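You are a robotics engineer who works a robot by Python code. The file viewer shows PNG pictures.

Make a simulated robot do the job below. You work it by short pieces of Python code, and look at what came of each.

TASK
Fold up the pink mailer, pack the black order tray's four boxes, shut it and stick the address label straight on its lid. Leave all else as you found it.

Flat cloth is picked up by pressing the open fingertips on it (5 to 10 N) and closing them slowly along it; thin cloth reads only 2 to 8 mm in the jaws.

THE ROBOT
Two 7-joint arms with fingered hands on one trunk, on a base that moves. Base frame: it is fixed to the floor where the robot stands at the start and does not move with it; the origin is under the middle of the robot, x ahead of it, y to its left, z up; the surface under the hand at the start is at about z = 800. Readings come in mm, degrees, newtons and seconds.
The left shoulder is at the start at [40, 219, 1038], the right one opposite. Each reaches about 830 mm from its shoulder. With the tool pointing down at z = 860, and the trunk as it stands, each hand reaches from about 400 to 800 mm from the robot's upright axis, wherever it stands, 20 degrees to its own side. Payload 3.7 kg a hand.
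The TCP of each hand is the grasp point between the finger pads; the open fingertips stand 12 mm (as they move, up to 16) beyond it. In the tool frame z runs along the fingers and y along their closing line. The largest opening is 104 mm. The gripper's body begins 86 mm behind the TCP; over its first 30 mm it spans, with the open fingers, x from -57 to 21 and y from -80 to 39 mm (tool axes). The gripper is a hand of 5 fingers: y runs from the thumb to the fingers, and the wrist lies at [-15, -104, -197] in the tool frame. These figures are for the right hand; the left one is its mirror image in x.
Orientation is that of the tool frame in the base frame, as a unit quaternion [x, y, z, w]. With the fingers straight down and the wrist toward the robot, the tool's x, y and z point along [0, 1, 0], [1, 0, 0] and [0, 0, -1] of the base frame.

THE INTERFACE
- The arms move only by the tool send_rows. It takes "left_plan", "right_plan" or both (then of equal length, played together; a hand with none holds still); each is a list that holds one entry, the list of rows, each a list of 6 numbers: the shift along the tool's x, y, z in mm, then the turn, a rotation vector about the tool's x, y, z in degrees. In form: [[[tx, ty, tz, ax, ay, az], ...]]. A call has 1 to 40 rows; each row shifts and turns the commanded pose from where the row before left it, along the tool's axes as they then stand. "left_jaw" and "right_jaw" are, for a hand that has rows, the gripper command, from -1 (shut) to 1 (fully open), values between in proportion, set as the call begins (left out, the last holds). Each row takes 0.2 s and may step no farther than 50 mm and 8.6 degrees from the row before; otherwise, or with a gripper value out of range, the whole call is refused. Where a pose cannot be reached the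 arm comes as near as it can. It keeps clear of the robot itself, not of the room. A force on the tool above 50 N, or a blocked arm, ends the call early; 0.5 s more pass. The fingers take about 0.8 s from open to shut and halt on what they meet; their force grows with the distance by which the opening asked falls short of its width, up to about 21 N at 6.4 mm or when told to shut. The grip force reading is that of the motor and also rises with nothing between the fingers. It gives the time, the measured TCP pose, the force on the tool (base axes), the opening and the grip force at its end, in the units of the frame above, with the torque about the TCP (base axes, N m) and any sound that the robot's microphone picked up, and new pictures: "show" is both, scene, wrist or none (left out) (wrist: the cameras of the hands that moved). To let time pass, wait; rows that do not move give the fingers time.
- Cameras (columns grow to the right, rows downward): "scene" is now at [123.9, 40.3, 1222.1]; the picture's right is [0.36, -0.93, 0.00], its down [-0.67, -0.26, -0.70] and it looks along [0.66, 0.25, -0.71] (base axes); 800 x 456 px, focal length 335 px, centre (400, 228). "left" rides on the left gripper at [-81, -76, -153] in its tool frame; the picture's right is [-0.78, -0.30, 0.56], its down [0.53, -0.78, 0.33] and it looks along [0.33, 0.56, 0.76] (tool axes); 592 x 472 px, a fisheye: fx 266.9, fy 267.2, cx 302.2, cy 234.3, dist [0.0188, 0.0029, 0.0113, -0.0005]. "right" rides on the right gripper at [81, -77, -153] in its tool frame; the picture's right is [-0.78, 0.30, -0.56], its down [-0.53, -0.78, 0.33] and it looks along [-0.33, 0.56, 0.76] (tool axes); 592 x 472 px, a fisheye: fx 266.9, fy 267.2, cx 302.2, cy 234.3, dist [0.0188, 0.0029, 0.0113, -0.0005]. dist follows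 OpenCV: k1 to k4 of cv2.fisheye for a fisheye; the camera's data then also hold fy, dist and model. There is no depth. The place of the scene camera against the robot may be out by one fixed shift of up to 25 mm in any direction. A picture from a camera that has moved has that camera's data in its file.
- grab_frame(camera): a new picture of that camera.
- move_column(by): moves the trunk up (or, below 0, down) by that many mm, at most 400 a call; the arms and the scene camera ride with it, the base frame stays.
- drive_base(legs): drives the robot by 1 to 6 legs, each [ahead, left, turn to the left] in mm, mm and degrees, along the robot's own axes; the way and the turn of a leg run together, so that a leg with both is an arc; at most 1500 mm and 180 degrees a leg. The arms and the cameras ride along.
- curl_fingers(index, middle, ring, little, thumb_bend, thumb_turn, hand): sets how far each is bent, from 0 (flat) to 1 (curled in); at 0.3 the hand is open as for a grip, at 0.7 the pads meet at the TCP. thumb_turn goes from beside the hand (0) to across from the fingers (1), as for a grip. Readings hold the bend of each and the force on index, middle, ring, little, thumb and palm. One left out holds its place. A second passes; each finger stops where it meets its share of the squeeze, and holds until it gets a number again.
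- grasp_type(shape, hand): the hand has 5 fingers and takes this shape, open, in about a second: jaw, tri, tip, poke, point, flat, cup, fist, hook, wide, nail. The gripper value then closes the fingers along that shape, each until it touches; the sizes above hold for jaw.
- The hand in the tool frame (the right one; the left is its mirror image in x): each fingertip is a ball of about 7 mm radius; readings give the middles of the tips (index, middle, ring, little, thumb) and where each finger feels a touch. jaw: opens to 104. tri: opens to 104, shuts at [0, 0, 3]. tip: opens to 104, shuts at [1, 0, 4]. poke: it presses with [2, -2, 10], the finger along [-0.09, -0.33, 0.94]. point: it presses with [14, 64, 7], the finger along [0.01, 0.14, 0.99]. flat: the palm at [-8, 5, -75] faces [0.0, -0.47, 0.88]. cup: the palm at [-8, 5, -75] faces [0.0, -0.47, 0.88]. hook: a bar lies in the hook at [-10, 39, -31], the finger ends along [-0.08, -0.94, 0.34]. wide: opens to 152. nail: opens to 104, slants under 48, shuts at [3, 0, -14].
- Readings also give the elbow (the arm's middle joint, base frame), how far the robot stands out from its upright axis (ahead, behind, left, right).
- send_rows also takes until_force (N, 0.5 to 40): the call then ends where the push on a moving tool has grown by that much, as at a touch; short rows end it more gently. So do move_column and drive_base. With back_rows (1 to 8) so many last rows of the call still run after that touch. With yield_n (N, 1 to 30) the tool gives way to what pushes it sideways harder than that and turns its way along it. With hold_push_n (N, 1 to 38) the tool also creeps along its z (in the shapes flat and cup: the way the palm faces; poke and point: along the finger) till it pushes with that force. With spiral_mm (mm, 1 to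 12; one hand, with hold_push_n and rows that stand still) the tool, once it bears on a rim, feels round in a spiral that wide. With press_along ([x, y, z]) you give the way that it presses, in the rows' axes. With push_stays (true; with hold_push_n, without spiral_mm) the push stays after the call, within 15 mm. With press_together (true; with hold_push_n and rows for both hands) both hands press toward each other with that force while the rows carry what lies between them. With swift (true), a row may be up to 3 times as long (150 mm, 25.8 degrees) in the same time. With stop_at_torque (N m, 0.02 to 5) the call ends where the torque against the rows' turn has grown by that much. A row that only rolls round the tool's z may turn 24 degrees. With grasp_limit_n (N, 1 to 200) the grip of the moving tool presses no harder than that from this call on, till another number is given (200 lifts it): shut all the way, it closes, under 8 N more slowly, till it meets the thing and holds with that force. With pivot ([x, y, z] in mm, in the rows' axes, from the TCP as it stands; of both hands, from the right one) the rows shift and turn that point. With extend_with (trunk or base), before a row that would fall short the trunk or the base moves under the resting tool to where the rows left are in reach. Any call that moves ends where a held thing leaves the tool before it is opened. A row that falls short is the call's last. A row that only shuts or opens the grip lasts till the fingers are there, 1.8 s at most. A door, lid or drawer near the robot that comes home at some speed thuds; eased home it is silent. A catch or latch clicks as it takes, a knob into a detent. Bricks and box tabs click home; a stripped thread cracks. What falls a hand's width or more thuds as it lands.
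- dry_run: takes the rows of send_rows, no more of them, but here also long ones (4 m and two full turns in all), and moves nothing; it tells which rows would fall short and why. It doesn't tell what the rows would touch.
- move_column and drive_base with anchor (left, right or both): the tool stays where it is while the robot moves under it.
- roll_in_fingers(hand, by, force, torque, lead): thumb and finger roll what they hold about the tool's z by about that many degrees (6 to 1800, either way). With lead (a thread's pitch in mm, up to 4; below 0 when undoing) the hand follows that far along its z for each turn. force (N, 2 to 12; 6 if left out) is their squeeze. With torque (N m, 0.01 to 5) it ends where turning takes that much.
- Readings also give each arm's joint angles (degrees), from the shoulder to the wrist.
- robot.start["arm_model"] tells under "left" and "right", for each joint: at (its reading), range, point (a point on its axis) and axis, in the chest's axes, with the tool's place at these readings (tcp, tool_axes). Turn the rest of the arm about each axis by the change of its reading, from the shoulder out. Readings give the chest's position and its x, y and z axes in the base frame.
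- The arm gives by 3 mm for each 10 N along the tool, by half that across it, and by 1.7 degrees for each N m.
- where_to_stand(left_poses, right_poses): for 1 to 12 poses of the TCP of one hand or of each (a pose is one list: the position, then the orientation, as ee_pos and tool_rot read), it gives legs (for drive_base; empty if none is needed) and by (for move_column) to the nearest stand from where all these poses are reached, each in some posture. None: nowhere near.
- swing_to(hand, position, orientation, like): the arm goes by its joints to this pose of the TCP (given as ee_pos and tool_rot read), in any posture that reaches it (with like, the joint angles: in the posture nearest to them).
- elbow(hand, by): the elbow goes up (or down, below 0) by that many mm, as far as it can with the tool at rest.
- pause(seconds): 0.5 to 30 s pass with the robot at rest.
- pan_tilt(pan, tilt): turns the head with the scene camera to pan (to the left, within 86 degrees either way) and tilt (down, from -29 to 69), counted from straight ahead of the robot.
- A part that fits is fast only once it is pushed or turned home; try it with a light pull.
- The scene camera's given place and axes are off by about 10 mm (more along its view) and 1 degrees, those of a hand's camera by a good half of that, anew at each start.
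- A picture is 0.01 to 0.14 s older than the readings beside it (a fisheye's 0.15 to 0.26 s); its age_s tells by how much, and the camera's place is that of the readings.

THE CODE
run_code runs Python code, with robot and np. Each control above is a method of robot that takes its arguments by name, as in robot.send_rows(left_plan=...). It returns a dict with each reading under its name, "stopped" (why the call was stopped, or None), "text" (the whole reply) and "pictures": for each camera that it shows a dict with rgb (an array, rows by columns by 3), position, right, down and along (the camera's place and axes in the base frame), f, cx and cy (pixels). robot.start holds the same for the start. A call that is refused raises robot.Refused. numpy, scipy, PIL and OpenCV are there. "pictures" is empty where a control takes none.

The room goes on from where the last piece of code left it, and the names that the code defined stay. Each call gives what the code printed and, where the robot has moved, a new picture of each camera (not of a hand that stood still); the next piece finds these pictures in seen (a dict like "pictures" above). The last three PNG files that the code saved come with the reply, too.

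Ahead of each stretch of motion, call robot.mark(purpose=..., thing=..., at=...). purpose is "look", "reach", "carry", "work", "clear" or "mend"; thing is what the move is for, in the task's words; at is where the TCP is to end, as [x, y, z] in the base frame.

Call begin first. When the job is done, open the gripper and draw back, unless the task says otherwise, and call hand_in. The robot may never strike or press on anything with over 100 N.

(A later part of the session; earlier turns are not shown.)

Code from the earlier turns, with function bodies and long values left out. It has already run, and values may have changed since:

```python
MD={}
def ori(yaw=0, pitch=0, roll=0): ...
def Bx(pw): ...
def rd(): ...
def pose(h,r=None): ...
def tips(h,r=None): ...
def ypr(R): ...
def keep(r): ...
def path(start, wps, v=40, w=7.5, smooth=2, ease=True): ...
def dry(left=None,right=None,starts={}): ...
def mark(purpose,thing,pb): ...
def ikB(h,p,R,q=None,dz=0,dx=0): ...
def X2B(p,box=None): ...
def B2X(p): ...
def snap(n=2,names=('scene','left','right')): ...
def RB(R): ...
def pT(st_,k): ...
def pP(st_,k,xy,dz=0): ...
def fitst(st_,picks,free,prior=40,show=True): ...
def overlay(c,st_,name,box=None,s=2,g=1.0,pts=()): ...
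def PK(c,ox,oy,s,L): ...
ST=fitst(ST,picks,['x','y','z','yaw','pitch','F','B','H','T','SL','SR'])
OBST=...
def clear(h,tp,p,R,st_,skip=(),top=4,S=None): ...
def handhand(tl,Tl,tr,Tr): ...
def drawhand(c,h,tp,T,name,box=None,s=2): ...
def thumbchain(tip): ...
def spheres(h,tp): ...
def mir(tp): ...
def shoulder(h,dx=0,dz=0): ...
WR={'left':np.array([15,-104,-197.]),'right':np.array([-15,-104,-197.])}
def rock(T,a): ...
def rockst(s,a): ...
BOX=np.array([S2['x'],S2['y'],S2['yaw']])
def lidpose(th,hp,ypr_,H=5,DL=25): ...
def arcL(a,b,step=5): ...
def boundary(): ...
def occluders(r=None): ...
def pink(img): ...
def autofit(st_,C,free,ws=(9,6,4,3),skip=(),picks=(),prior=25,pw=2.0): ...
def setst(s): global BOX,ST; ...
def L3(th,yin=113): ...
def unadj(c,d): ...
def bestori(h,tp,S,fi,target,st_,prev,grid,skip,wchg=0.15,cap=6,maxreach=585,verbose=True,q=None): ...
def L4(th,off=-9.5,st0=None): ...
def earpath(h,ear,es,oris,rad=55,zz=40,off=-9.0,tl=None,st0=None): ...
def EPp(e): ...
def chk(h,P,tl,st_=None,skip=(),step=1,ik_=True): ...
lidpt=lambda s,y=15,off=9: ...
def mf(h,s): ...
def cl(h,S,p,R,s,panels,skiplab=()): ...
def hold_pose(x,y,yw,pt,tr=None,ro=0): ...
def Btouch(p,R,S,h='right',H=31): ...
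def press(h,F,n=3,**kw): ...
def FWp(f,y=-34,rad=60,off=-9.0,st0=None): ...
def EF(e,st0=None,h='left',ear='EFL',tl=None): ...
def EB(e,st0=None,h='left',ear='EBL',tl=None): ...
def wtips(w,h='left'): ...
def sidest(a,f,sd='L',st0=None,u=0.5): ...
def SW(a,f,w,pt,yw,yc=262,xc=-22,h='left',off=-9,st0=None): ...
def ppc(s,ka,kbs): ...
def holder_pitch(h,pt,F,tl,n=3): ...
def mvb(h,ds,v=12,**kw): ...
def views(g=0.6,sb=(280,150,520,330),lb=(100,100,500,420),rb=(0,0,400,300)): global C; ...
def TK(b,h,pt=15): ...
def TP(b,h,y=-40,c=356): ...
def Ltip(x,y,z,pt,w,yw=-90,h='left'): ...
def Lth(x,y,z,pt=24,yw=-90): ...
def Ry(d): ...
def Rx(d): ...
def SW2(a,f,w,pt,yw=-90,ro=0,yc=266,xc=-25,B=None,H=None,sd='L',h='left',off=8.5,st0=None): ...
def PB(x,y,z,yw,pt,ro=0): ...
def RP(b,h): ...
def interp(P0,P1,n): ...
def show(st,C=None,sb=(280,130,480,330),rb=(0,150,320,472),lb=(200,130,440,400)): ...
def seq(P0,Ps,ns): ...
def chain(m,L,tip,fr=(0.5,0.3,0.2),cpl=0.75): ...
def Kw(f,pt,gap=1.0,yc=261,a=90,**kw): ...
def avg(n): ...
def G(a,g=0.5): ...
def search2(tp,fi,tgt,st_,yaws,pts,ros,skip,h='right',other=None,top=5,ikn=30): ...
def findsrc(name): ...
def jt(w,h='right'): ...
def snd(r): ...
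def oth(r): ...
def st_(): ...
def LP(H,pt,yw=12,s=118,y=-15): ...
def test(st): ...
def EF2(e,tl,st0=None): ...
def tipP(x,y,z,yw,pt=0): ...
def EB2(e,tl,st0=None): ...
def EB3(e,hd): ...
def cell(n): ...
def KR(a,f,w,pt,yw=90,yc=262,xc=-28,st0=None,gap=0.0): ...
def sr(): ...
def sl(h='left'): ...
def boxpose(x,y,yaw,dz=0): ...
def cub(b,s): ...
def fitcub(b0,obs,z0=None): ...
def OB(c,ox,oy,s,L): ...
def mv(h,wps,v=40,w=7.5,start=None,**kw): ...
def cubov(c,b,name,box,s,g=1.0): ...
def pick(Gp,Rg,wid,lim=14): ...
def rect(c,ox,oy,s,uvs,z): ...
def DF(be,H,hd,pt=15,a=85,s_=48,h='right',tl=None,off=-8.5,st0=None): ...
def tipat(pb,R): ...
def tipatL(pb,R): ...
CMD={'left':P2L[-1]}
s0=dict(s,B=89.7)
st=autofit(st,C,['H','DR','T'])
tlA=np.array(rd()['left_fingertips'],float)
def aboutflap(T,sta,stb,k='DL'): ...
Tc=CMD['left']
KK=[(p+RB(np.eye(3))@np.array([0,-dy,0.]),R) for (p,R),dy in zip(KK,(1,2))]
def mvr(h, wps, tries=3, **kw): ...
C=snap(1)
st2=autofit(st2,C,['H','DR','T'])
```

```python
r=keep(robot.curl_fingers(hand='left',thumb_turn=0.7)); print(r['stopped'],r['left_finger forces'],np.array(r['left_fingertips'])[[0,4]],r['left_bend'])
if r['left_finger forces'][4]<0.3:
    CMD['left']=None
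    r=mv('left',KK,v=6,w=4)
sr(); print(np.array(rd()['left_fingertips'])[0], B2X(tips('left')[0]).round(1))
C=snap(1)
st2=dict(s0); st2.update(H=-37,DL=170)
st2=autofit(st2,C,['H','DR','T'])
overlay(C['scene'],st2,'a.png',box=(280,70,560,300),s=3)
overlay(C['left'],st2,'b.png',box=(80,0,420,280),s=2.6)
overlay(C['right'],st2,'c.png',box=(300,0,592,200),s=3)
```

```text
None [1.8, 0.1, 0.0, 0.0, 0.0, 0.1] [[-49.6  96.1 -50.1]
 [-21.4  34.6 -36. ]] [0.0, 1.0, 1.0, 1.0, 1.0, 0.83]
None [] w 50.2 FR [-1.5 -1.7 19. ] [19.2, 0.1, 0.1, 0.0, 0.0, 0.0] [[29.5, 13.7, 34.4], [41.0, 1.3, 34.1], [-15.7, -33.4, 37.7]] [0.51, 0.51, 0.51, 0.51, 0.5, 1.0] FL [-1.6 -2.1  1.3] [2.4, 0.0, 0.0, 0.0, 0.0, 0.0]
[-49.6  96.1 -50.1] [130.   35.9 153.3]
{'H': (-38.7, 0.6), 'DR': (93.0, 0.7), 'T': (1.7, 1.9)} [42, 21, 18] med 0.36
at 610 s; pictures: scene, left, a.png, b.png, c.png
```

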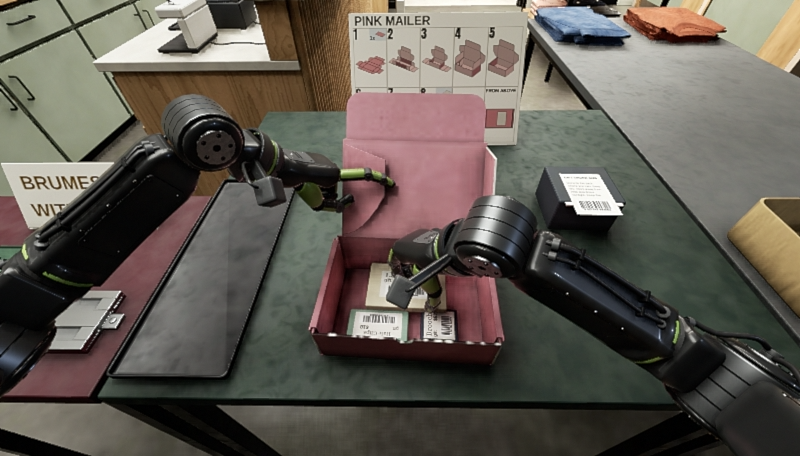

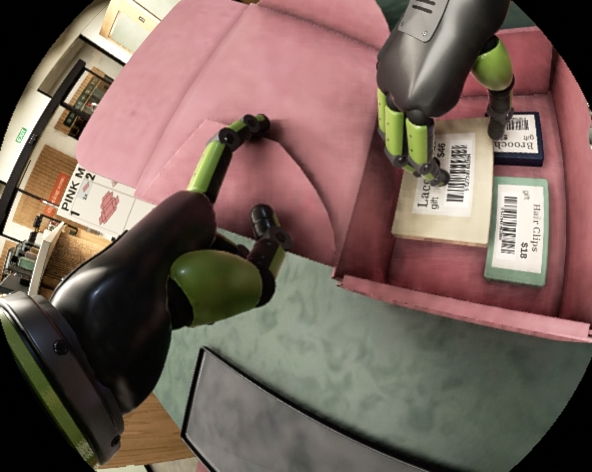

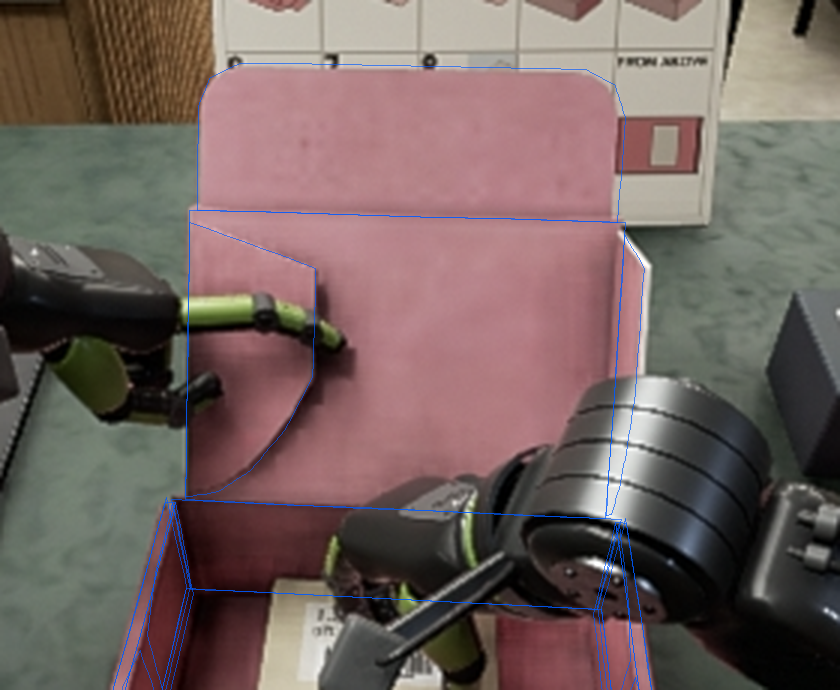

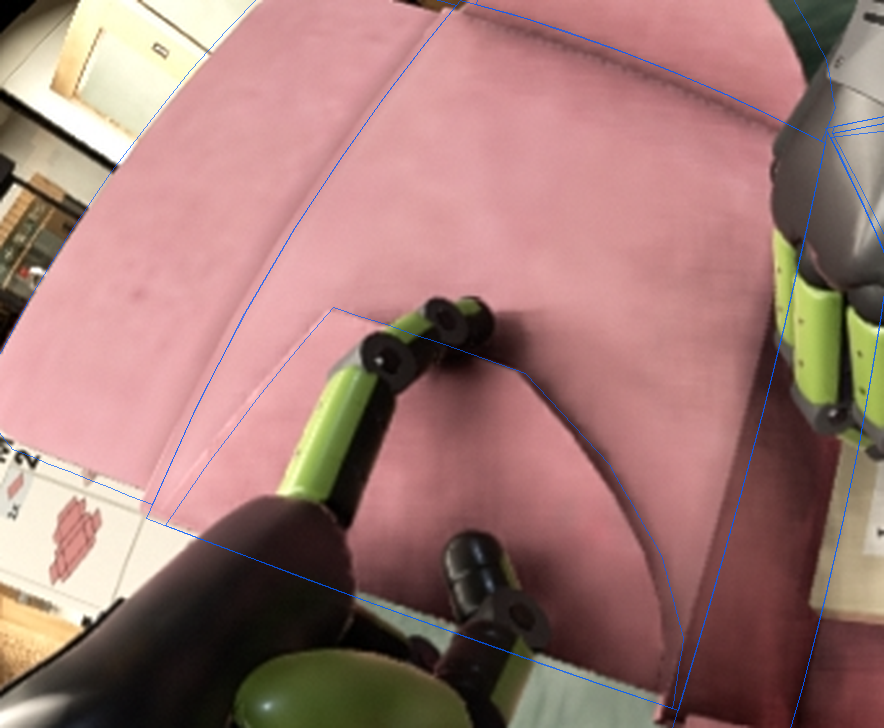

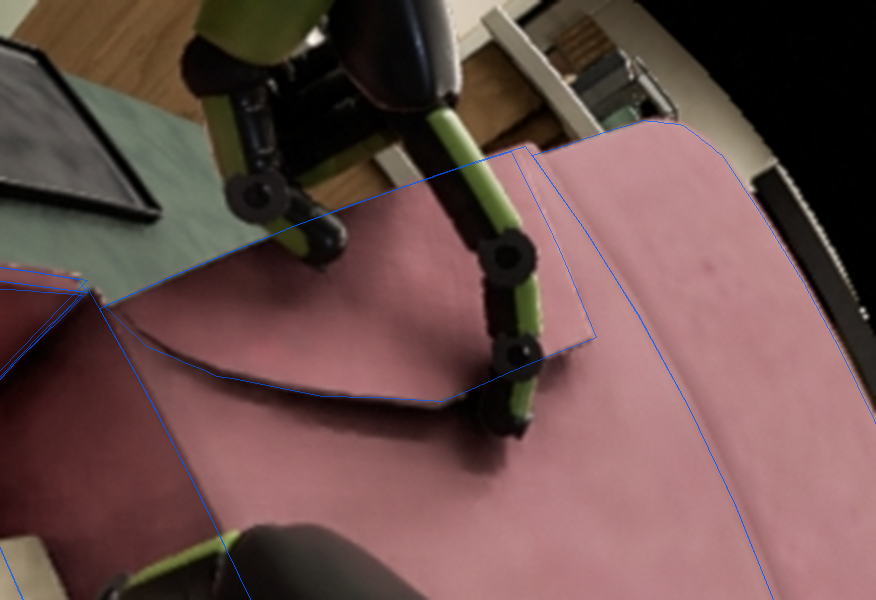

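```python
sA=dict(s0,H=-24,DL=91,DR=92,T=0)
tS=wtips(1.6,'left'); print(tS)
for y in (20,-20,-50):
  q=None
  for T,pt in [(0,-24),(0,-12),(0,0),(30,10),(60,36),(80,56),(100,72)]:
    st=dict(sA,T=T); R=RB(ori(0,pt,0)); p=pP(st,'T',(313.3+52,y),-0.8)-R@np.array([0,0,3.5])
    q,tx=ikB('left',p,R,q); print(y,T,pt,B2X(p).round(0),tx)
print(MD['left']['rng'].round(0).T)
```

```text
[[ -6.    8.3   4. ]
 [ 11.    8.3   4.5]
 [ 28.    9.3   0. ]
 [ 43.    7.3 -15. ]
 [ -0.   -8.3   3. ]]
20 0 -24 [167.  20. 272.] e   0 a  0 mar  20 q[106.  -1. -85.  40.  89. -95.  38.] elb[-130.  257.  414.] wr[ 91.  81. 495.]
20 0 -12 [167.  20. 272.] e   0 a  0 mar  29 q[109.   8. -89.  62.  85. -86.  51.] elb[-134.  309.  424.] wr[ 44.  84. 487.]
20 0 0 [166.  20. 272.] e   0 a  0 mar  34 q[108.  14. -89.  78.  74. -81.  62.] elb[-137.  341.  421.] wr[  0.  87. 469.]
20 30 10 [139.  20. 277.] e   0 a  0 mar  34 q[110.  19. -91.  95.  64. -81.  76.] elb[-146.  369.  426.] wr[-59.  90. 453.]
20 60 36 [112.  20. 267.] e   0 a  0 mar  24 q[101.  23. -93. 119.  27. -91.  94.] elb[-139.  388.  381.] wr[-149.   95.  365.]
20 80 56 [ 98.  20. 254.] e   0 a  0 mar  18 q[ 58.  19. -70. 126. -25. -92.  67.] elb[-169.  369.  169.] wr[-184.   97.  277.]
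20 100 72 [ 90.  20. 236.] e   0 a  0 mar  22 q[ 32.  15. -60. 122. -58. -68.  65.] elb[-259.  350.   65.] wr[-190.   97.  198.]
-20 0 -24 [167. -20. 272.] e   0 a  0 mar  13 q[106. -10. -81.  29.  85. -96.  36.] elb[-137.  209.  410.] wr[ 89.  42. 495.]
-20 0 -12 [167. -20. 272.] e   0 a  0 mar  24 q[108.   1. -88.  56.  85. -86.  52.] elb[-132.  271.  423.] wr[ 42.  44. 487.]
-20 0 0 [166. -20. 272.] e   0 a  0 mar  30 q[109.   7. -90.  73.  74. -81.  64.] elb[-133.  305.  424.] wr[ -2.  47. 469.]
-20 30 10 [139. -20. 277.] e   0 a  0 mar  34 q[110.  12. -91.  91.  64. -81.  78.] elb[-139.  332.  432.] wr[-62.  50. 453.]
-20 60 36 [112. -20. 267.] e   0 a  0 mar  23 q[104.  15. -95. 114.  29. -92.  98.] elb[-131.  346.  396.] wr[-151.   55.  365.]
-20 80 56 [ 98. -20. 254.] e   0 a  0 mar  20 q[ 60.  12. -73. 121. -27. -95.  67.] elb[-157.  329.  172.] wr[-187.   57.  277.]
-20 100 72 [ 90. -20. 236.] e   0 a  0 mar  27 q[ 34.   8. -63. 117. -61. -69.  64.] elb[-250.  312.   64.] wr[-193.   57.  198.]
-50 0 -24 [167. -50. 272.] e   0 a  0 mar   0 q[107. -23. -70.   8.  73. -96.  27.] elb[-163.  142.  412.] wr[ 87.  12. 495.]
-50 0 -12 [167. -50. 272.] e   0 a  0 mar  19 q[108.  -4. -87.  50.  83. -87.  51.] elb[-134.  240.  419.] wr[ 40.  14. 487.]
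-50 0 0 [166. -50. 272.] e   0 a  0 mar  25 q[108.   2. -89.  69.  74. -81.  64.] elb[-132.  276.  424.] wr[ -4.  17. 469.]
-50 30 10 [139. -50. 277.] e   0 a  0 mar  30 q[111.   7. -92.  86.  65. -81.  79.] elb[-137.  303.  434.] wr[-63.  20. 453.]
-50 60 36 [112. -50. 267.] e   0 a  0 mar  22 q[105.   9. -96. 110.  31. -93. 100.] elb[-128.  315.  403.] wr[-153.   25.  365.]
-50 80 56 [ 98. -50. 254.] e   0 a  0 mar  18 q[ 63.   7. -76. 116. -27. -97.  69.] elb[-150.  301.  181.] wr[-188.   27.  277.]
-50 100 72 [ 90. -50. 236.] e   0 a  0 mar  27 q[ 35.   4. -66. 113. -63. -71.  64.] elb[-244.  286.   68.] wr[-194.   27.  198.]
[[ -66.  -23. -147.    2. -164. -115. -172.]
 [ 170.  147.  147.  144.  164.  115.  172.]]
at 610 s; pictures: none, as the robot has not moved
```

```python
tlA=np.array(rd()['left_fingertips'],float)
pL,RL=CMD['left']; print(ypr(RL))
def tA(pb,R): return (X2B(pb)-R@tlA[0],R)
wl=[tA([98,46,172],RB(ori(-52,5,2))),tA([64,66,188],RB(ori(-52,6,2))),tA([42,108,202],RB(ori(-48,6,0))),tA([28,135,232],RB(ori(-42,4,0)))]
for T,be,H in zip(wl,(150,125,92,88),(-30,-25,-24,-24)): print(B2X(T[0]).round(0),clear('left',tlA,*T,dict(sA,DL=be,H=H),top=3),ikB('left',*T)[1][:100])
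mark('clear','left lid flap of the mailer',wl[-1][0])
r=mv('left',wl,v=20)
sr()
C=snap(3)
st2=autofit(dict(sA,H=-22),C,['x','y','yaw','B','H','T','DL','DR'],skip=('EFL','EBL','IL','UL','EFR','EBR','UR','IR'),ws=(8,5,3))
overlay(C['scene'],st2,'a.png',box=(280,70,560,380),s=3)
overlay(C['left'],st2,'b.png',s=1.7)
overlay(C['right'],st2,'c.png',box=(300,0,592,200),s=3)
```

```text
[-48.6   1.8   3.1]
[ 82. 150. 115.] [(-5.9, 'DL', 'i2'), (19.4, 'H', 'm1'), (46.0, 'T', 'palm')] e   0 a  0 mar  38 q[ 59.  47. -52. 106.  76. -66.  -7.] elb[-231.  504.  216.] wr[-34. 304. 303.]
[ 49. 169. 130.] [(-2.1, 'DL', 'i3'), (53.4, 'H', 'i3'), (69.0, 'UL', 't2')] e   0 a  0 mar  30 q[ 56.  54. -49. 114.  79. -66.  -6.] elb[-260.  530.  223.] wr[-68. 328. 316.]
[ 18. 208. 142.] [(7.5, 'DL', 'i3'), (77.7, 'H', 'i3'), (92.6, 'T', 'i2')] e   0 a  0 mar  25 q[ 51.  63. -41. 119.  84. -66.  -4.] elb[-303.  559.  235.] wr[-99. 368. 327.]
[ -7. 234. 175.] [(36.4, 'DL', 'i3'), (105.0, 'H', 'i3'), (112.1, 'T', 'i3')] e   0 a  0 mar  20 q[ 54.  70. -39. 124.  87. -69.   3.] elb[-326.  576.  264.] wr[-130.  383.  365.
None [] w 50.3 FR [-1.2 -2.  19.5] [19.5, 0.0, 0.0, 0.0, 0.1, 0.0] [[28.7, 15.8, 36.1], [40.2, 3.4, 35.8], [-16.5, -31.3, 39.4]] [0.51, 0.51, 0.51, 0.51, 0.5, 1.0] FL [ 0.5  0.2 -0.1] [0.0, 0.0, 0.0, 0.0, 0.0, 0.0]
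{'x': (-64.2, 2.8), 'y': (56.1, 1.7), 'yaw': (-3.0, 0.6), 'B': (87.4, 2.6), 'H': (-10.6, 3.1), 'T': (11.7, 1.8), 'DL': (95.4, 1.3), 'DR': (93.1, 1.4)} [48, 23, 6] med 0.28
at 612 s; pictures: scene, left, a.png, b.png, c.png
```

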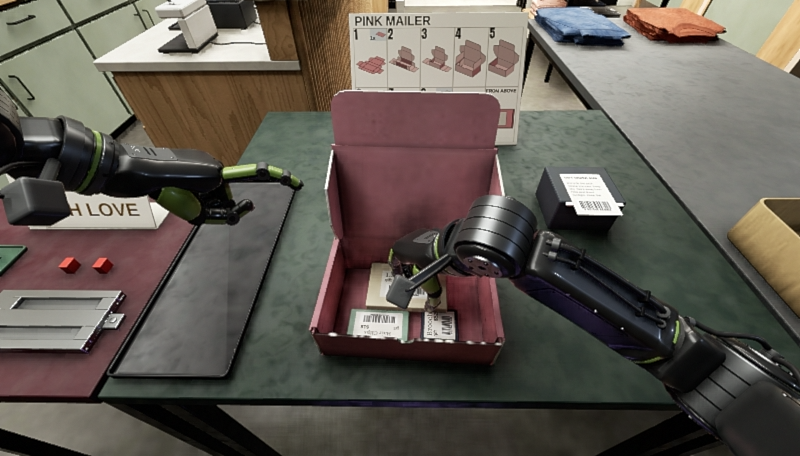

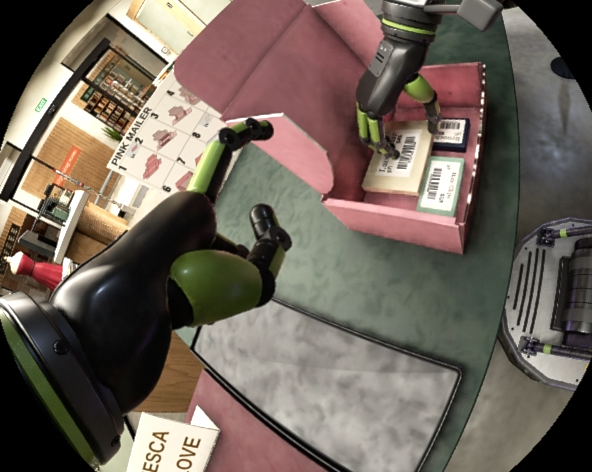

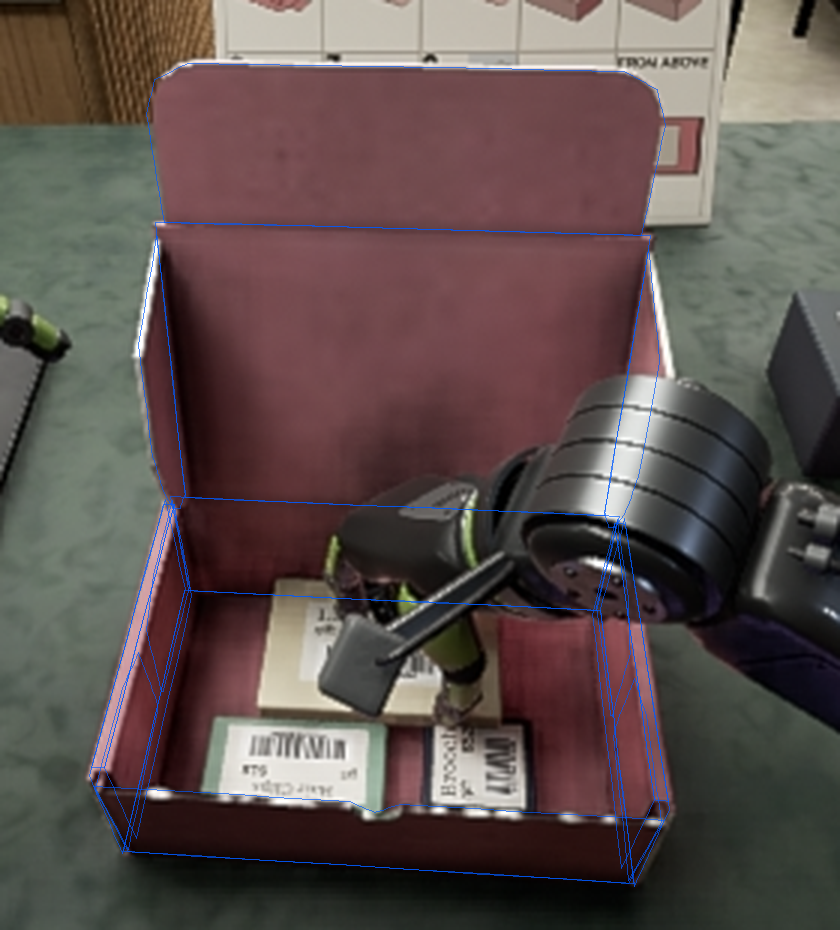

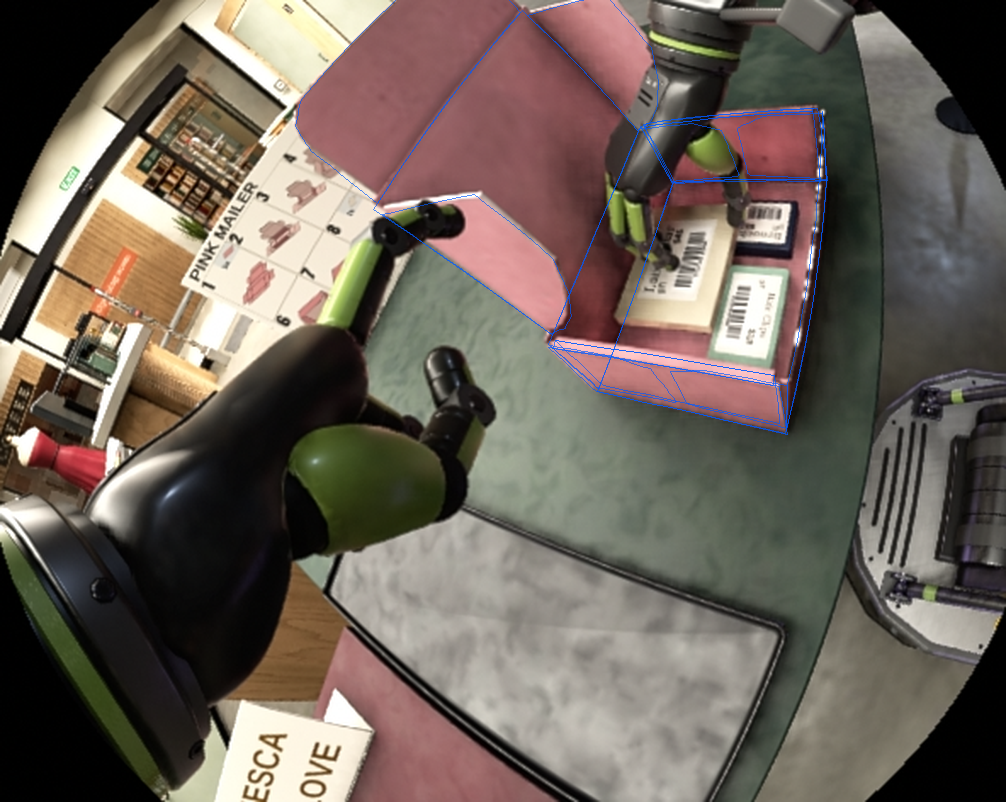

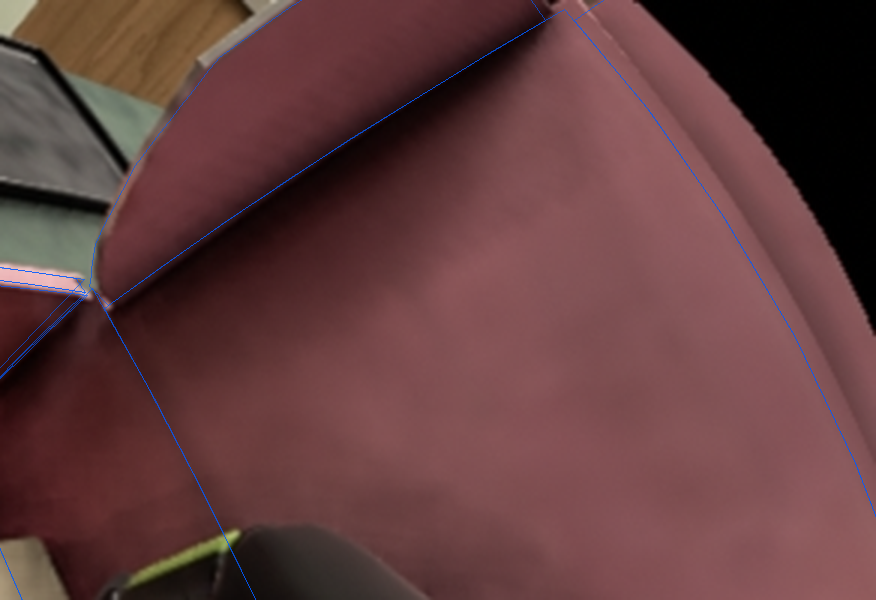

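```python
C=snap(8)
overlay(C['scene'],st2,'a.png',box=(310,130,370,250),s=8)
overlay(C['scene'],st2,'b.png',box=(470,130,530,250),s=8)
overlay(C['left'],st2,'c.png',box=(160,0,420,220),s=4)
print(B2X(Bx(C['scene']['position'])),B2X(Bx(C['left']['position'])),B2X(Bx(C['right']['position'])))
```

```text
[-282.   -11.7  483.7] [-125.4  224.   318.9] [-103.6    2.6  194. ]
at 612 s; pictures: a.png, b.png, c.png
```

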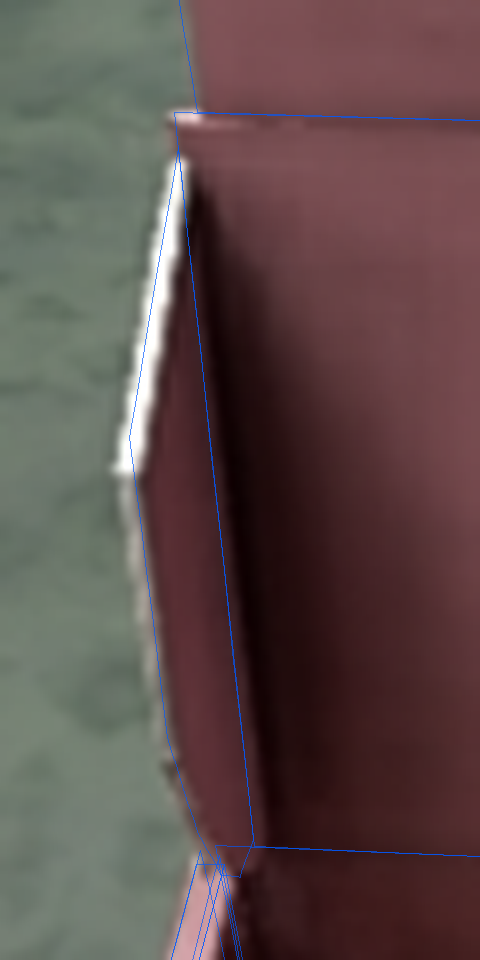

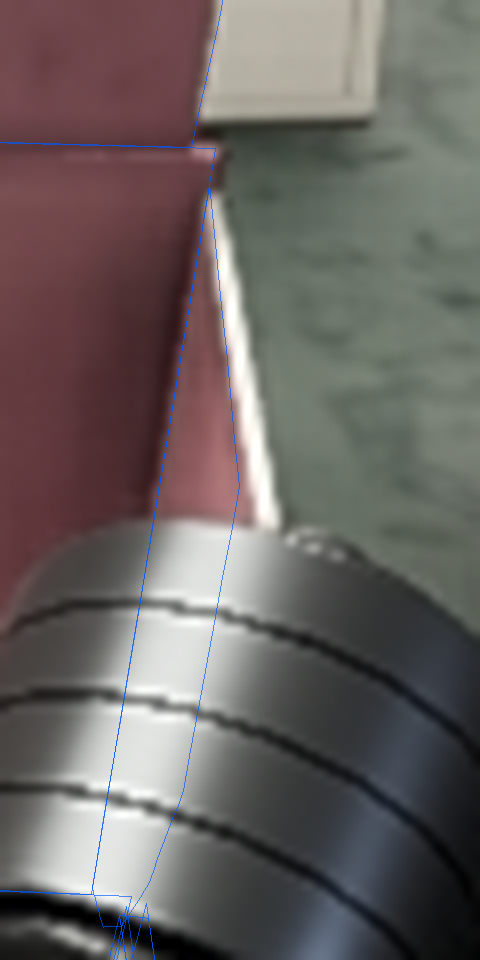

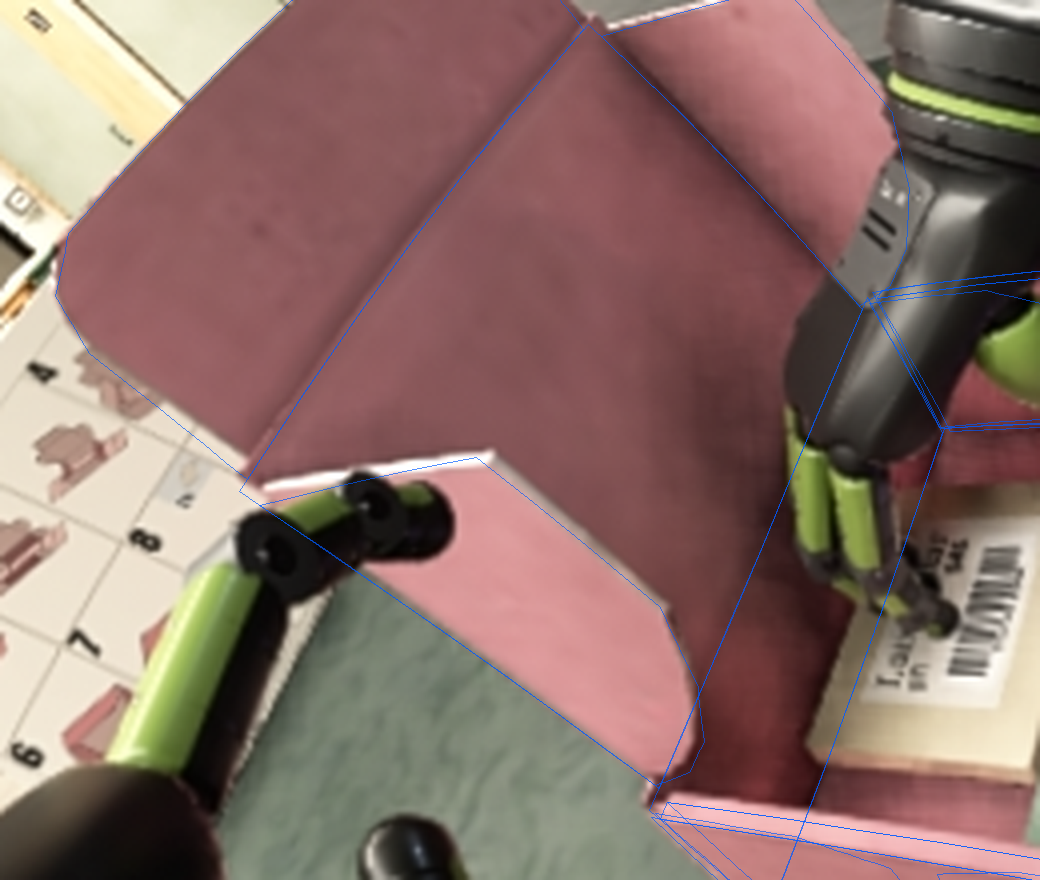

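```python
pk=PK(C['scene'],310,130,8,[('H',(313.3,113),(174,120)),('DL',(284.5,182.8),(130,468)),('DL',(307,113),(178,160))])
pk+=PK(C['scene'],470,130,8,[('H',(313.3,-113),(220,152)),('DR',(307,-113),(213,195))])
pk+=PK(C['left'],160,0,4,[('DL',(284.5,182.8),(492,456)),('DL',(229,182.8),(667,603)),('DL',(307,113),(264,487)),('H',(313.3,-113),(597,17)),('H',(313.3,113),(245,470)),('DR',(307,-113),(606,28))])
pk+=PK(C['right'],300,0,3,[('DL',(229,182.8),(203,65)),('DL',(307,113),(550,10))])
s=fitst(dict(sA,H=-10,DL=95),pk,['B','H','DL'])
s=autofit(s,C,['B','H','T','DL','DR'],picks=pk,skip=('EFL','EBL','IL','UL','EFR','EBR','UR','IR'),ws=(6,4,3))
overlay(C['scene'],s,'b.png',box=(320,80,530,260),s=5)
overlay(C['left'],s,'c.png',box=(160,0,420,220),s=4)
```

```text
{'B': 86.9, 'H': -7.6, 'DL': 94.9} res [0.4 0.8 0.9 1.5 1.3 1.1 2.5 2.4 0.6 3.  1.2 1.8 1.8]
{'B': (87.6, 0.6), 'H': (-9.0, 0.9), 'T': (8.7, 0.7), 'DL': (95.2, 0.3), 'DR': (92.5, 1.8)} [46, 27, 6] med 0.55
at 612 s; pictures: b.png, c.png
```

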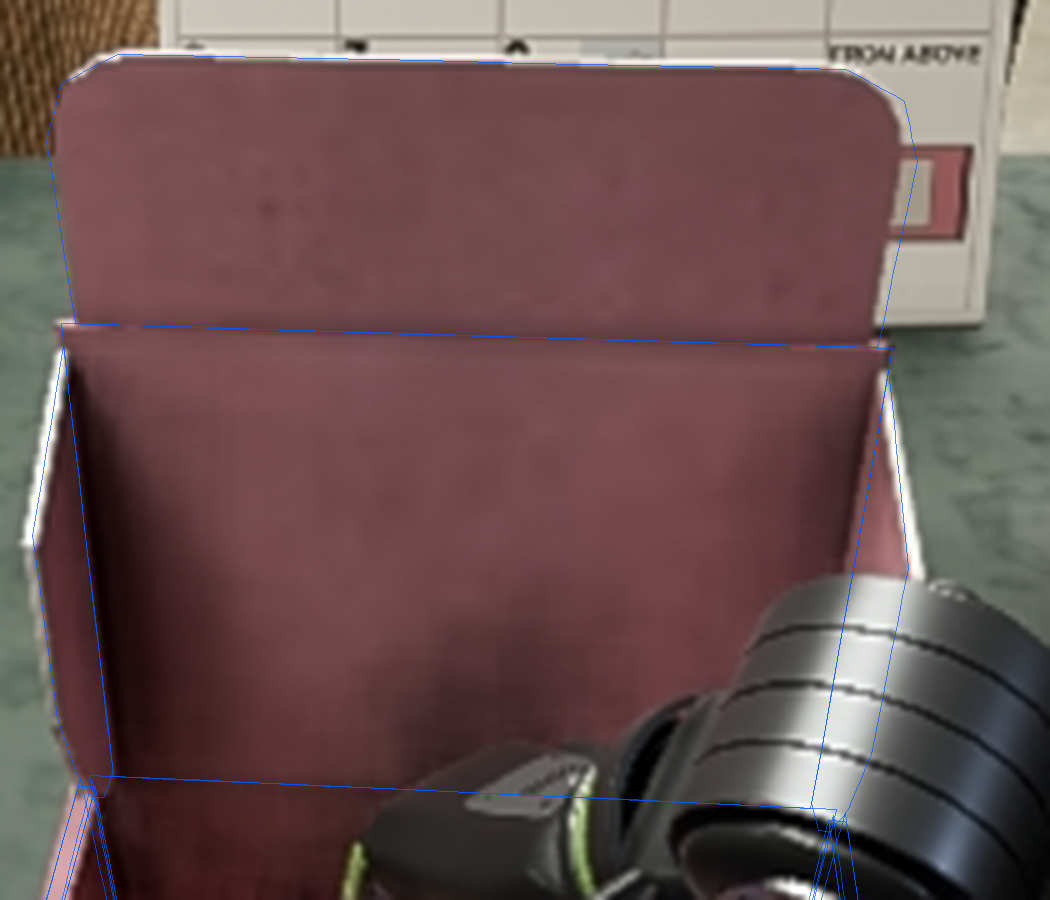

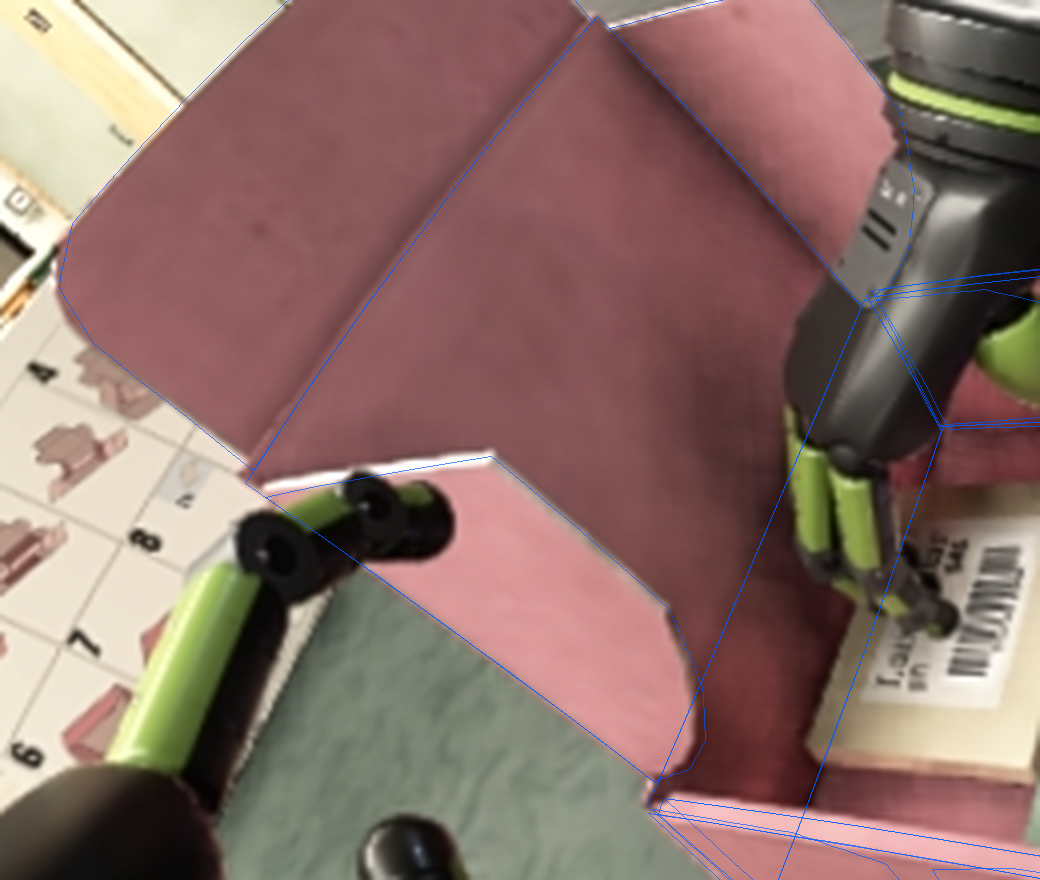

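```python
setst(dict(s,T=5)); print(BOX,OBST)
sts=[dict(ST,B=88,H=H,T=T) for H,T in [(-20,0),(-20,100),(20,55),(60,100),(90,90)]]
res=[]
sh=shoulder('right')
for w in (90,120,150):
  tp=wtips(w,'right'); S=spheres('right',tp)
  for yw in (15,30,45,60):
    for pt in (-10,5,20):
      for ro in (30,45,60):
        R=RB(ori(yw,pt,ro)); Rb=ori(yw,pt,ro); tb=tp@Rb.T; i=int(np.argmin(tb[:3,0]))
        for y in (-45,-60,-75):
          for z in (50,62):
            p=X2B([90,y,z])-R@tp[i]
            d=np.linalg.norm(p+R@WR['right']-sh)
            if d>580: continue
            c=clear('right',tp,p,R,sts[0],[('B',['i3','m3','r3'])],1,S)[0]
            if c[0]<3: continue
            c=min([c]+[clear('right',tp,p,R,s_,[('B',['i3','m3','r3'])],1,S)[0] for s_ in sts[2:]])
            if c[0]<3: continue
            res.append((y,round(c[0],1),w,yw,pt,ro,z,i,round(d),c[1:]))
res.sort(reverse=True); print(len(res))
n=0
for o in res[:60]:
    y,c,w,yw,pt,ro,z,i=o[:8]; tp=wtips(w,'right'); R=RB(ori(yw,pt,ro)); p=X2B([90,y,z])-R@tp[i]
    print(o,ikB('right',p,R)[1][:62]); n+=1
    if n>40: break
```

```text
[-63.   55.   -3.2] {'table': ((-200, -525, -35), (620, 480, 0.7)), 'tray': ((-168, 313, 0), (262, 478, 14)), 'trayboxes': ((-165, 325, 0), (245, 465, 32)), 'disp': ((118, -345, 0), (228, -221, 73)), 'label': ((83, -322, 69), (202, -239, 76)), 'board': ((418, -230, 0), (520, 200, 310)), 'side': ((-215, 490, -60), (400, 1300, 5))}
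86
(-45, 9.9, 90, 60, -10, 45, 50, 0, 553, ('B', 'i2')) e   0 a  0 mar  25 q[ 62.  28. -57.  58. 110. -90. -22.] elb[-
(-45, 9.4, 90, 60, -10, 45, 62, 0, 550, ('H', 'i3')) e   0 a  0 mar  25 q[ 63.  28. -57.  59. 111. -90. -21.] elb[-
(-45, 9.3, 120, 45, -10, 60, 50, 0, 529, ('B', 'i2')) e   0 a  0 mar  29 q[ 45.  32. -40.  68. 111. -86.  -9.] elb[-
(-45, 8.9, 150, 60, -10, 60, 50, 0, 573, ('B', 'i2')) e   0 a  0 mar  16 q[ 57.  27. -53.  48. 117. -99. -25.] elb[-
(-45, 8.9, 120, 60, -10, 45, 50, 0, 544, ('B', 'i2')) e   0 a  0 mar  25 q[ 60.  31. -57.  62. 111. -90. -22.] elb[-
(-45, 8.9, 120, 45, -10, 60, 62, 0, 525, ('B', 'i2')) e   0 a  0 mar  29 q[ 46.  33. -40.  69. 112. -86.  -7.] elb[-
(-45, 8.5, 150, 60, -10, 60, 62, 0, 569, ('B', 'i2')) e   0 a  0 mar  16 q[ 58.  28. -53.  50. 118. -99. -23.] elb[-
(-45, 8.5, 120, 60, 5, 60, 62, 0, 534, ('B', 'i2')) e   0 a  0 mar  28 q[ 44.  31. -36.  66. 113. -87. -17.] elb[-
(-45, 8.3, 120, 60, -10, 45, 62, 0, 541, ('H', 'palm')) e   0 a  0 mar  25 q[ 61.  31. -57.  63. 112. -90. -20.] elb[-
(-45, 6.3, 150, 60, -10, 45, 50, 0, 534, ('B', 'i2')) e   0 a  0 mar  26 q[ 58.  34. -56.  66. 111. -89. -21.] elb[-
(-45, 5.8, 150, 45, -10, 60, 50, 0, 516, ('B', 'i2')) e   0 a  0 mar  30 q[ 42.  35. -39.  72. 112. -85.  -8.] elb[-
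(-45, 5.6, 150, 60, 5, 60, 50, 0, 528, ('B', 'i2')) e   0 a  0 mar  29 q[ 40.  32. -35.  68. 113. -86. -18.] elb[-
(-45, 4.7, 150, 60, 5, 60, 62, 0, 523, ('H', 'i1')) e   0 a  0 mar  29 q[ 40.  33. -35.  70. 113. -86. -16.] elb[-
(-45, 4.5, 120, 60, 20, 60, 50, 0, 497, ('SR', 't3')) e   0 a  0 mar  39 q[ 26.  29. -21.  79. 107. -76. -15.] elb[-
(-45, 3.5, 120, 60, 5, 45, 50, 0, 504, ('H', 'palm')) e   0 a  0 mar  36 q[ 43.  35. -39.  76. 106. -79. -19.] elb[-
(-45, 3.1, 120, 45, 5, 60, 50, 0, 480, ('SR', 't3')) e   0 a  0 mar  42 q[ 28.  33. -25.  84. 104. -73.  -4.] elb[-
(-60, 10.4, 90, 45, -10, 60, 62, 0, 538, ('B', 'i2')) e   0 a  0 mar  27 q[ 48.  32. -40.  64. 112. -88.  -9.] elb[-
(-60, 9.9, 90, 60, 5, 60, 62, 0, 546, ('B', 'i2')) e   0 a  0 mar  26 q[ 46.  30. -37.  61. 113. -89. -18.] elb[-
(-60, 9.9, 90, 60, -10, 45, 50, 0, 553, ('B', 'i2')) e   0 a  0 mar  24 q[ 62.  29. -57.  58. 111. -91. -23.] elb[-
(-60, 9.4, 90, 60, -10, 45, 62, 0, 551, ('H', 'i3')) e   0 a  0 mar  24 q[ 63.  30. -57.  59. 112. -91. -22.] elb[-
(-60, 9.3, 120, 45, -10, 60, 50, 0, 530, ('B', 'i2')) e   0 a  0 mar  28 q[ 45.  33. -39.  67. 112. -87. -10.] elb[-
(-60, 9.3, 90, 45, -10, 60, 50, 0, 541, ('table', 'l3')) e   0 a  0 mar  27 q[ 48.  31. -40.  63. 111. -88. -11.] elb[-
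(-60, 8.9, 150, 60, -10, 60, 50, 0, 574, ('B', 'i2')) e   0 a  0 mar  15 q[  58.   28.  -54.   48.  118. -100.  -26.
(-60, 8.9, 120, 60, -10, 45, 50, 0, 545, ('B', 'i2')) e   0 a  0 mar  25 q[ 60.  32. -57.  62. 112. -90. -23.] elb[-
(-60, 8.9, 120, 45, -10, 60, 62, 0, 527, ('B', 'i2')) e   0 a  0 mar  28 q[ 46.  34. -39.  69. 113. -87.  -8.] elb[-
(-60, 8.6, 90, 45, -10, 45, 50, 0, 504, ('B', 'i2')) e   0 a  0 mar  35 q[ 51.  37. -46.  77. 104. -80.  -6.] elb[-
(-60, 8.5, 150, 60, -10, 60, 62, 0, 571, ('B', 'i2')) e   0 a  0 mar  15 q[  58.   29.  -54.   50.  119. -100.  -24.
(-60, 8.5, 120, 60, 5, 60, 62, 0, 536, ('B', 'i2')) e   0 a  0 mar  27 q[ 44.  32. -36.  65. 114. -88. -18.] elb[-
(-60, 8.5, 120, 60, -10, 45, 62, 0, 542, ('B', 'i2')) e   0 a  0 mar  24 q[ 61.  33. -57.  63. 112. -91. -22.] elb[-
(-60, 7.7, 90, 60, 5, 45, 50, 0, 514, ('B', 'i2')) e   0 a  0 mar  34 q[ 46.  34. -40.  73. 106. -81. -20.] elb[-
(-60, 7.3, 90, 60, 5, 45, 62, 0, 511, ('B', 'i2')) e   0 a  0 mar  34 q[ 47.  35. -40.  74. 107. -81. -18.] elb[-
(-60, 7.0, 90, 45, -10, 45, 62, 0, 501, ('H', 'palm')) e   0 a  0 mar  35 q[ 52.  37. -47.  78. 105. -80.  -4.] elb[-
(-60, 6.3, 150, 60, -10, 45, 50, 0, 535, ('B', 'i2')) e   0 a  0 mar  25 q[ 58.  35. -56.  66. 112. -90. -23.] elb[-
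(-60, 6.3, 120, 60, 5, 45, 50, 0, 506, ('B', 'i2')) e   0 a  0 mar  35 q[ 43.  37. -39.  76. 107. -80. -20.] elb[-
(-60, 6.2, 120, 30, -10, 60, 50, 0, 473, ('B', 'i2')) e   0 a  0 mar  41 q[ 30.  37. -27.  86. 103. -74.   5.] elb[-
(-60, 5.8, 150, 45, -10, 60, 50, 0, 518, ('B', 'i2')) e   0 a  0 mar  29 q[ 42.  36. -38.  72. 113. -86.  -9.] elb[-
(-60, 5.8, 120, 45, 5, 60, 50, 0, 482, ('B', 'i2')) e   0 a  0 mar  40 q[ 28.  34. -24.  83. 105. -75.  -6.] elb[-
(-60, 5.6, 150, 60, 5, 60, 50, 0, 530, ('B', 'i2')) e   0 a  0 mar  27 q[ 40.  34. -35.  67. 114. -88. -19.] elb[-
(-60, 5.6, 120, 60, 20, 60, 50, 0, 499, ('B', 'i2')) e   0 a  0 mar  38 q[ 26.  31. -20.  78. 108. -77. -16.] elb[-
(-60, 5.2, 150, 60, 5, 60, 62, 0, 525, ('B', 'i2')) e   0 a  0 mar  27 q[ 40.  34. -35.  69. 114. -88. -17.] elb[-
(-60, 4.9, 120, 60, 20, 60, 62, 0, 494, ('H', 'i1')) e   0 a  0 mar  38 q[ 27.  31. -20.  80. 108. -77. -14.] elb[-
at 612 s; pictures: none, as the robot has not moved
```

```python
tB=wtips(120,'right'); RBk=RB(ori(45,-10,60)); BK=(X2B([93,-47,56])-RBk@tB[0],RBk); print('block TCP',B2X(BK[0]).round(0),[B2X(BK[0]+RBk@t).round(0) for t in tB])
def off(T,d): return (T[0]+RB(np.eye(3))@np.array(d,float),T[1])
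def PO(pb,yw,pt,ro=0): return (X2B(pb),RB(ori(yw,pt,ro)))
pR,RR=pose('right'); tR=np.array(rd()['right_fingertips'])
w1R=[off((pR,RR),[-6,-2,45]),PO([-22,-25,122],42,-3,4),PO([-30,-100,135],45,-5,14)]
w2R=[PO([-22,-195,125],45,-8,34),off(BK,[2,-105,22]),off(BK,[10,-45,4]),BK]
t50=wtips(50,'left'); YT=-30
def pinchT(st,pt,s_=52,y=None):
    R=RB(ori(0,pt,0)); return (pP(st,'T',(313.3+s_,YT if y is None else y),-0.8)-R@np.array([0,0,3.5]),R)
PT0=pinchT(ST,-5); print('pinch',B2X(PT0[0]))
w1L=[PO([20,200,250],-35,2)]
w2L=[PO([75,110,335],-18,-2),off(PT0,[-4,18,62]),off(PT0,[3,0,42])]
P1R=path((pR,RR),w1R,v=32); P1L=path(CMD['left'],w1L,v=13)
P2R=path(P1R[-1],w2R,v=30); P2L=path(P1L[-1],w2L,v=30)
qL=qR=None
for PL,PR_,tr in ((P1L,P1R,tR),(P2L,P2R,tB)):
  for i in range(max(len(PL),len(PR_))):
    a=PL[min(i,len(PL)-1)]; b=PR_[min(i,len(PR_)-1)]
    qL,tl_=ikB('left',*a,qL); qR,tr_=ikB('right',*b,qR)
    print(clear('left',t50,*a,ST,[],1),clear('right',tr,*b,ST,[],1),handhand(t50,a,tr,b)[0],tl_[:17],tr_[:17])
dry(left=P1L+P2L+[P2L[-1]]*(len(P1R+P2R)-len(P1L+P2L)),right=P1R+P2R,starts={'left':CMD['left']});
```

```text
block TCP [  54. -102.   55.] [array([ 93., -47.,  56.]), array([ 99., -53.,  41.]), array([109., -60.,  28.]), array([124., -74.,  23.]), array([  16., -158.,   63.])]
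pinch [120.5 -30.  287.3]
[(84.3, 'DL', 'i1')] [(13.5, 'H', 'r1')] 172.8 e   0 a  0 mar  2 e   0 a  0 mar  2
[(79.9, 'DL', 'i1')] [(22.3, 'H', 'l3')] 166.6 e   0 a  0 mar  2 e   0 a  0 mar  2
[(75.7, 'DL', 'i2')] [(38.3, 'H', 'l3')] 168.3 e   0 a  0 mar  2 e   0 a  0 mar  1
[(71.7, 'DL', 'i2')] [(32.0, 'DR', 'palm')] 180.7 e   0 a  0 mar  2 e   0 a  0 mar  1
[(68.7, 'DL', 'i2')] [(11.0, 'DR', 'palm')] 205.5 e   0 a  0 mar  2 e   0 a  0 mar  1
[(67.1, 'DL', 'i2')] [(-9.0, 'DR', 'palm')] 231.2 e   0 a  0 mar  2 e   0 a  0 mar  1
[(66.4, 'DL', 'i3')] [(-8.9, 'DR', 'l2')] 243.4 e   0 a  0 mar  2 e   0 a  0 mar  1
[(65.9, 'DL', 'i3')] [(-8.9, 'DR', 'l2')] 243.0 e   0 a  0 mar  2 e   0 a  0 mar  1
[(61.0, 'DL', 'i3')] [(-9.8, 'DR', 'r1')] 242.3 e   0 a  0 mar  2 e   0 a  0 mar  2
[(52.2, 'T', 'm2')] [(-8.2, 'DR', 'm1')] 262.4 e   0 a  0 mar  3 e   0 a  0 mar  2
[(36.7, 'T', 'm2')] [(7.1, 'DR', 'm2')] 283.7 e   0 a  0 mar  3 e   0 a  0 mar  3
[(26.4, 'T', 'm2')] [(24.3, 'DR', 'i3')] 301.8 e   0 a  0 mar  3 e   0 a  0 mar  3
[(21.8, 'T', 'i3')] [(25.1, 'SR', 'm3')] 308.0 e   0 a  0 mar  3 e   0 a  0 mar  3
[(18.3, 'T', 'm3')] [(19.8, 'SR', 'i3')] 305.2 e   0 a  0 mar  3 e   0 a  0 mar  3
[(20.8, 'T', 'm3')] [(18.3, 'SR', 'i3')] 301.8 e   0 a  0 mar  3 e   0 a  0 mar  2
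[(25.7, 'T', 'i3')] [(14.2, 'SR', 'i3')] 290.8 e   0 a  0 mar  3 e   0 a  0 mar  2
[(32.3, 'T', 'm3')] [(8.6, 'B', 'i3')] 271.6 e   0 a  0 mar  2 e   0 a  0 mar  2
[(31.2, 'T', 'm3')] [(10.1, 'B', 'i3')] 230.4 e   0 a  0 mar  2 e   0 a  0 mar  2
[(28.5, 'T', 'm3')] [(5.1, 'B', 'i3')] 197.1 e   0 a  0 mar  2 e   0 a  0 mar  2
[(28.5, 'T', 'm3')] [(2.1, 'B', 'i3')] 186.0 e   0 a  0 mar  2 e   0 a  0 mar  2
dry: every row is in reach
left fingertips at the last pose, as now bent (base frame): [[642.0, 221.0, 1165.0], [556.0, 297.0, 1186.0], [556.0, 312.0, 1192.0], [559.0, 323.0, 1196.0], [590.0, 259.0, 1161.0]]
right fingertips at the last pose, as now bent (base frame): [[489.0, 253.0, 845.0], [494.0, 246.0, 830.0], [500.0, 236.0, 818.0], [514.0, 225.0, 811.0], [444.0, 206.0, 848.0]]
at 612 s; pictures: scene
```

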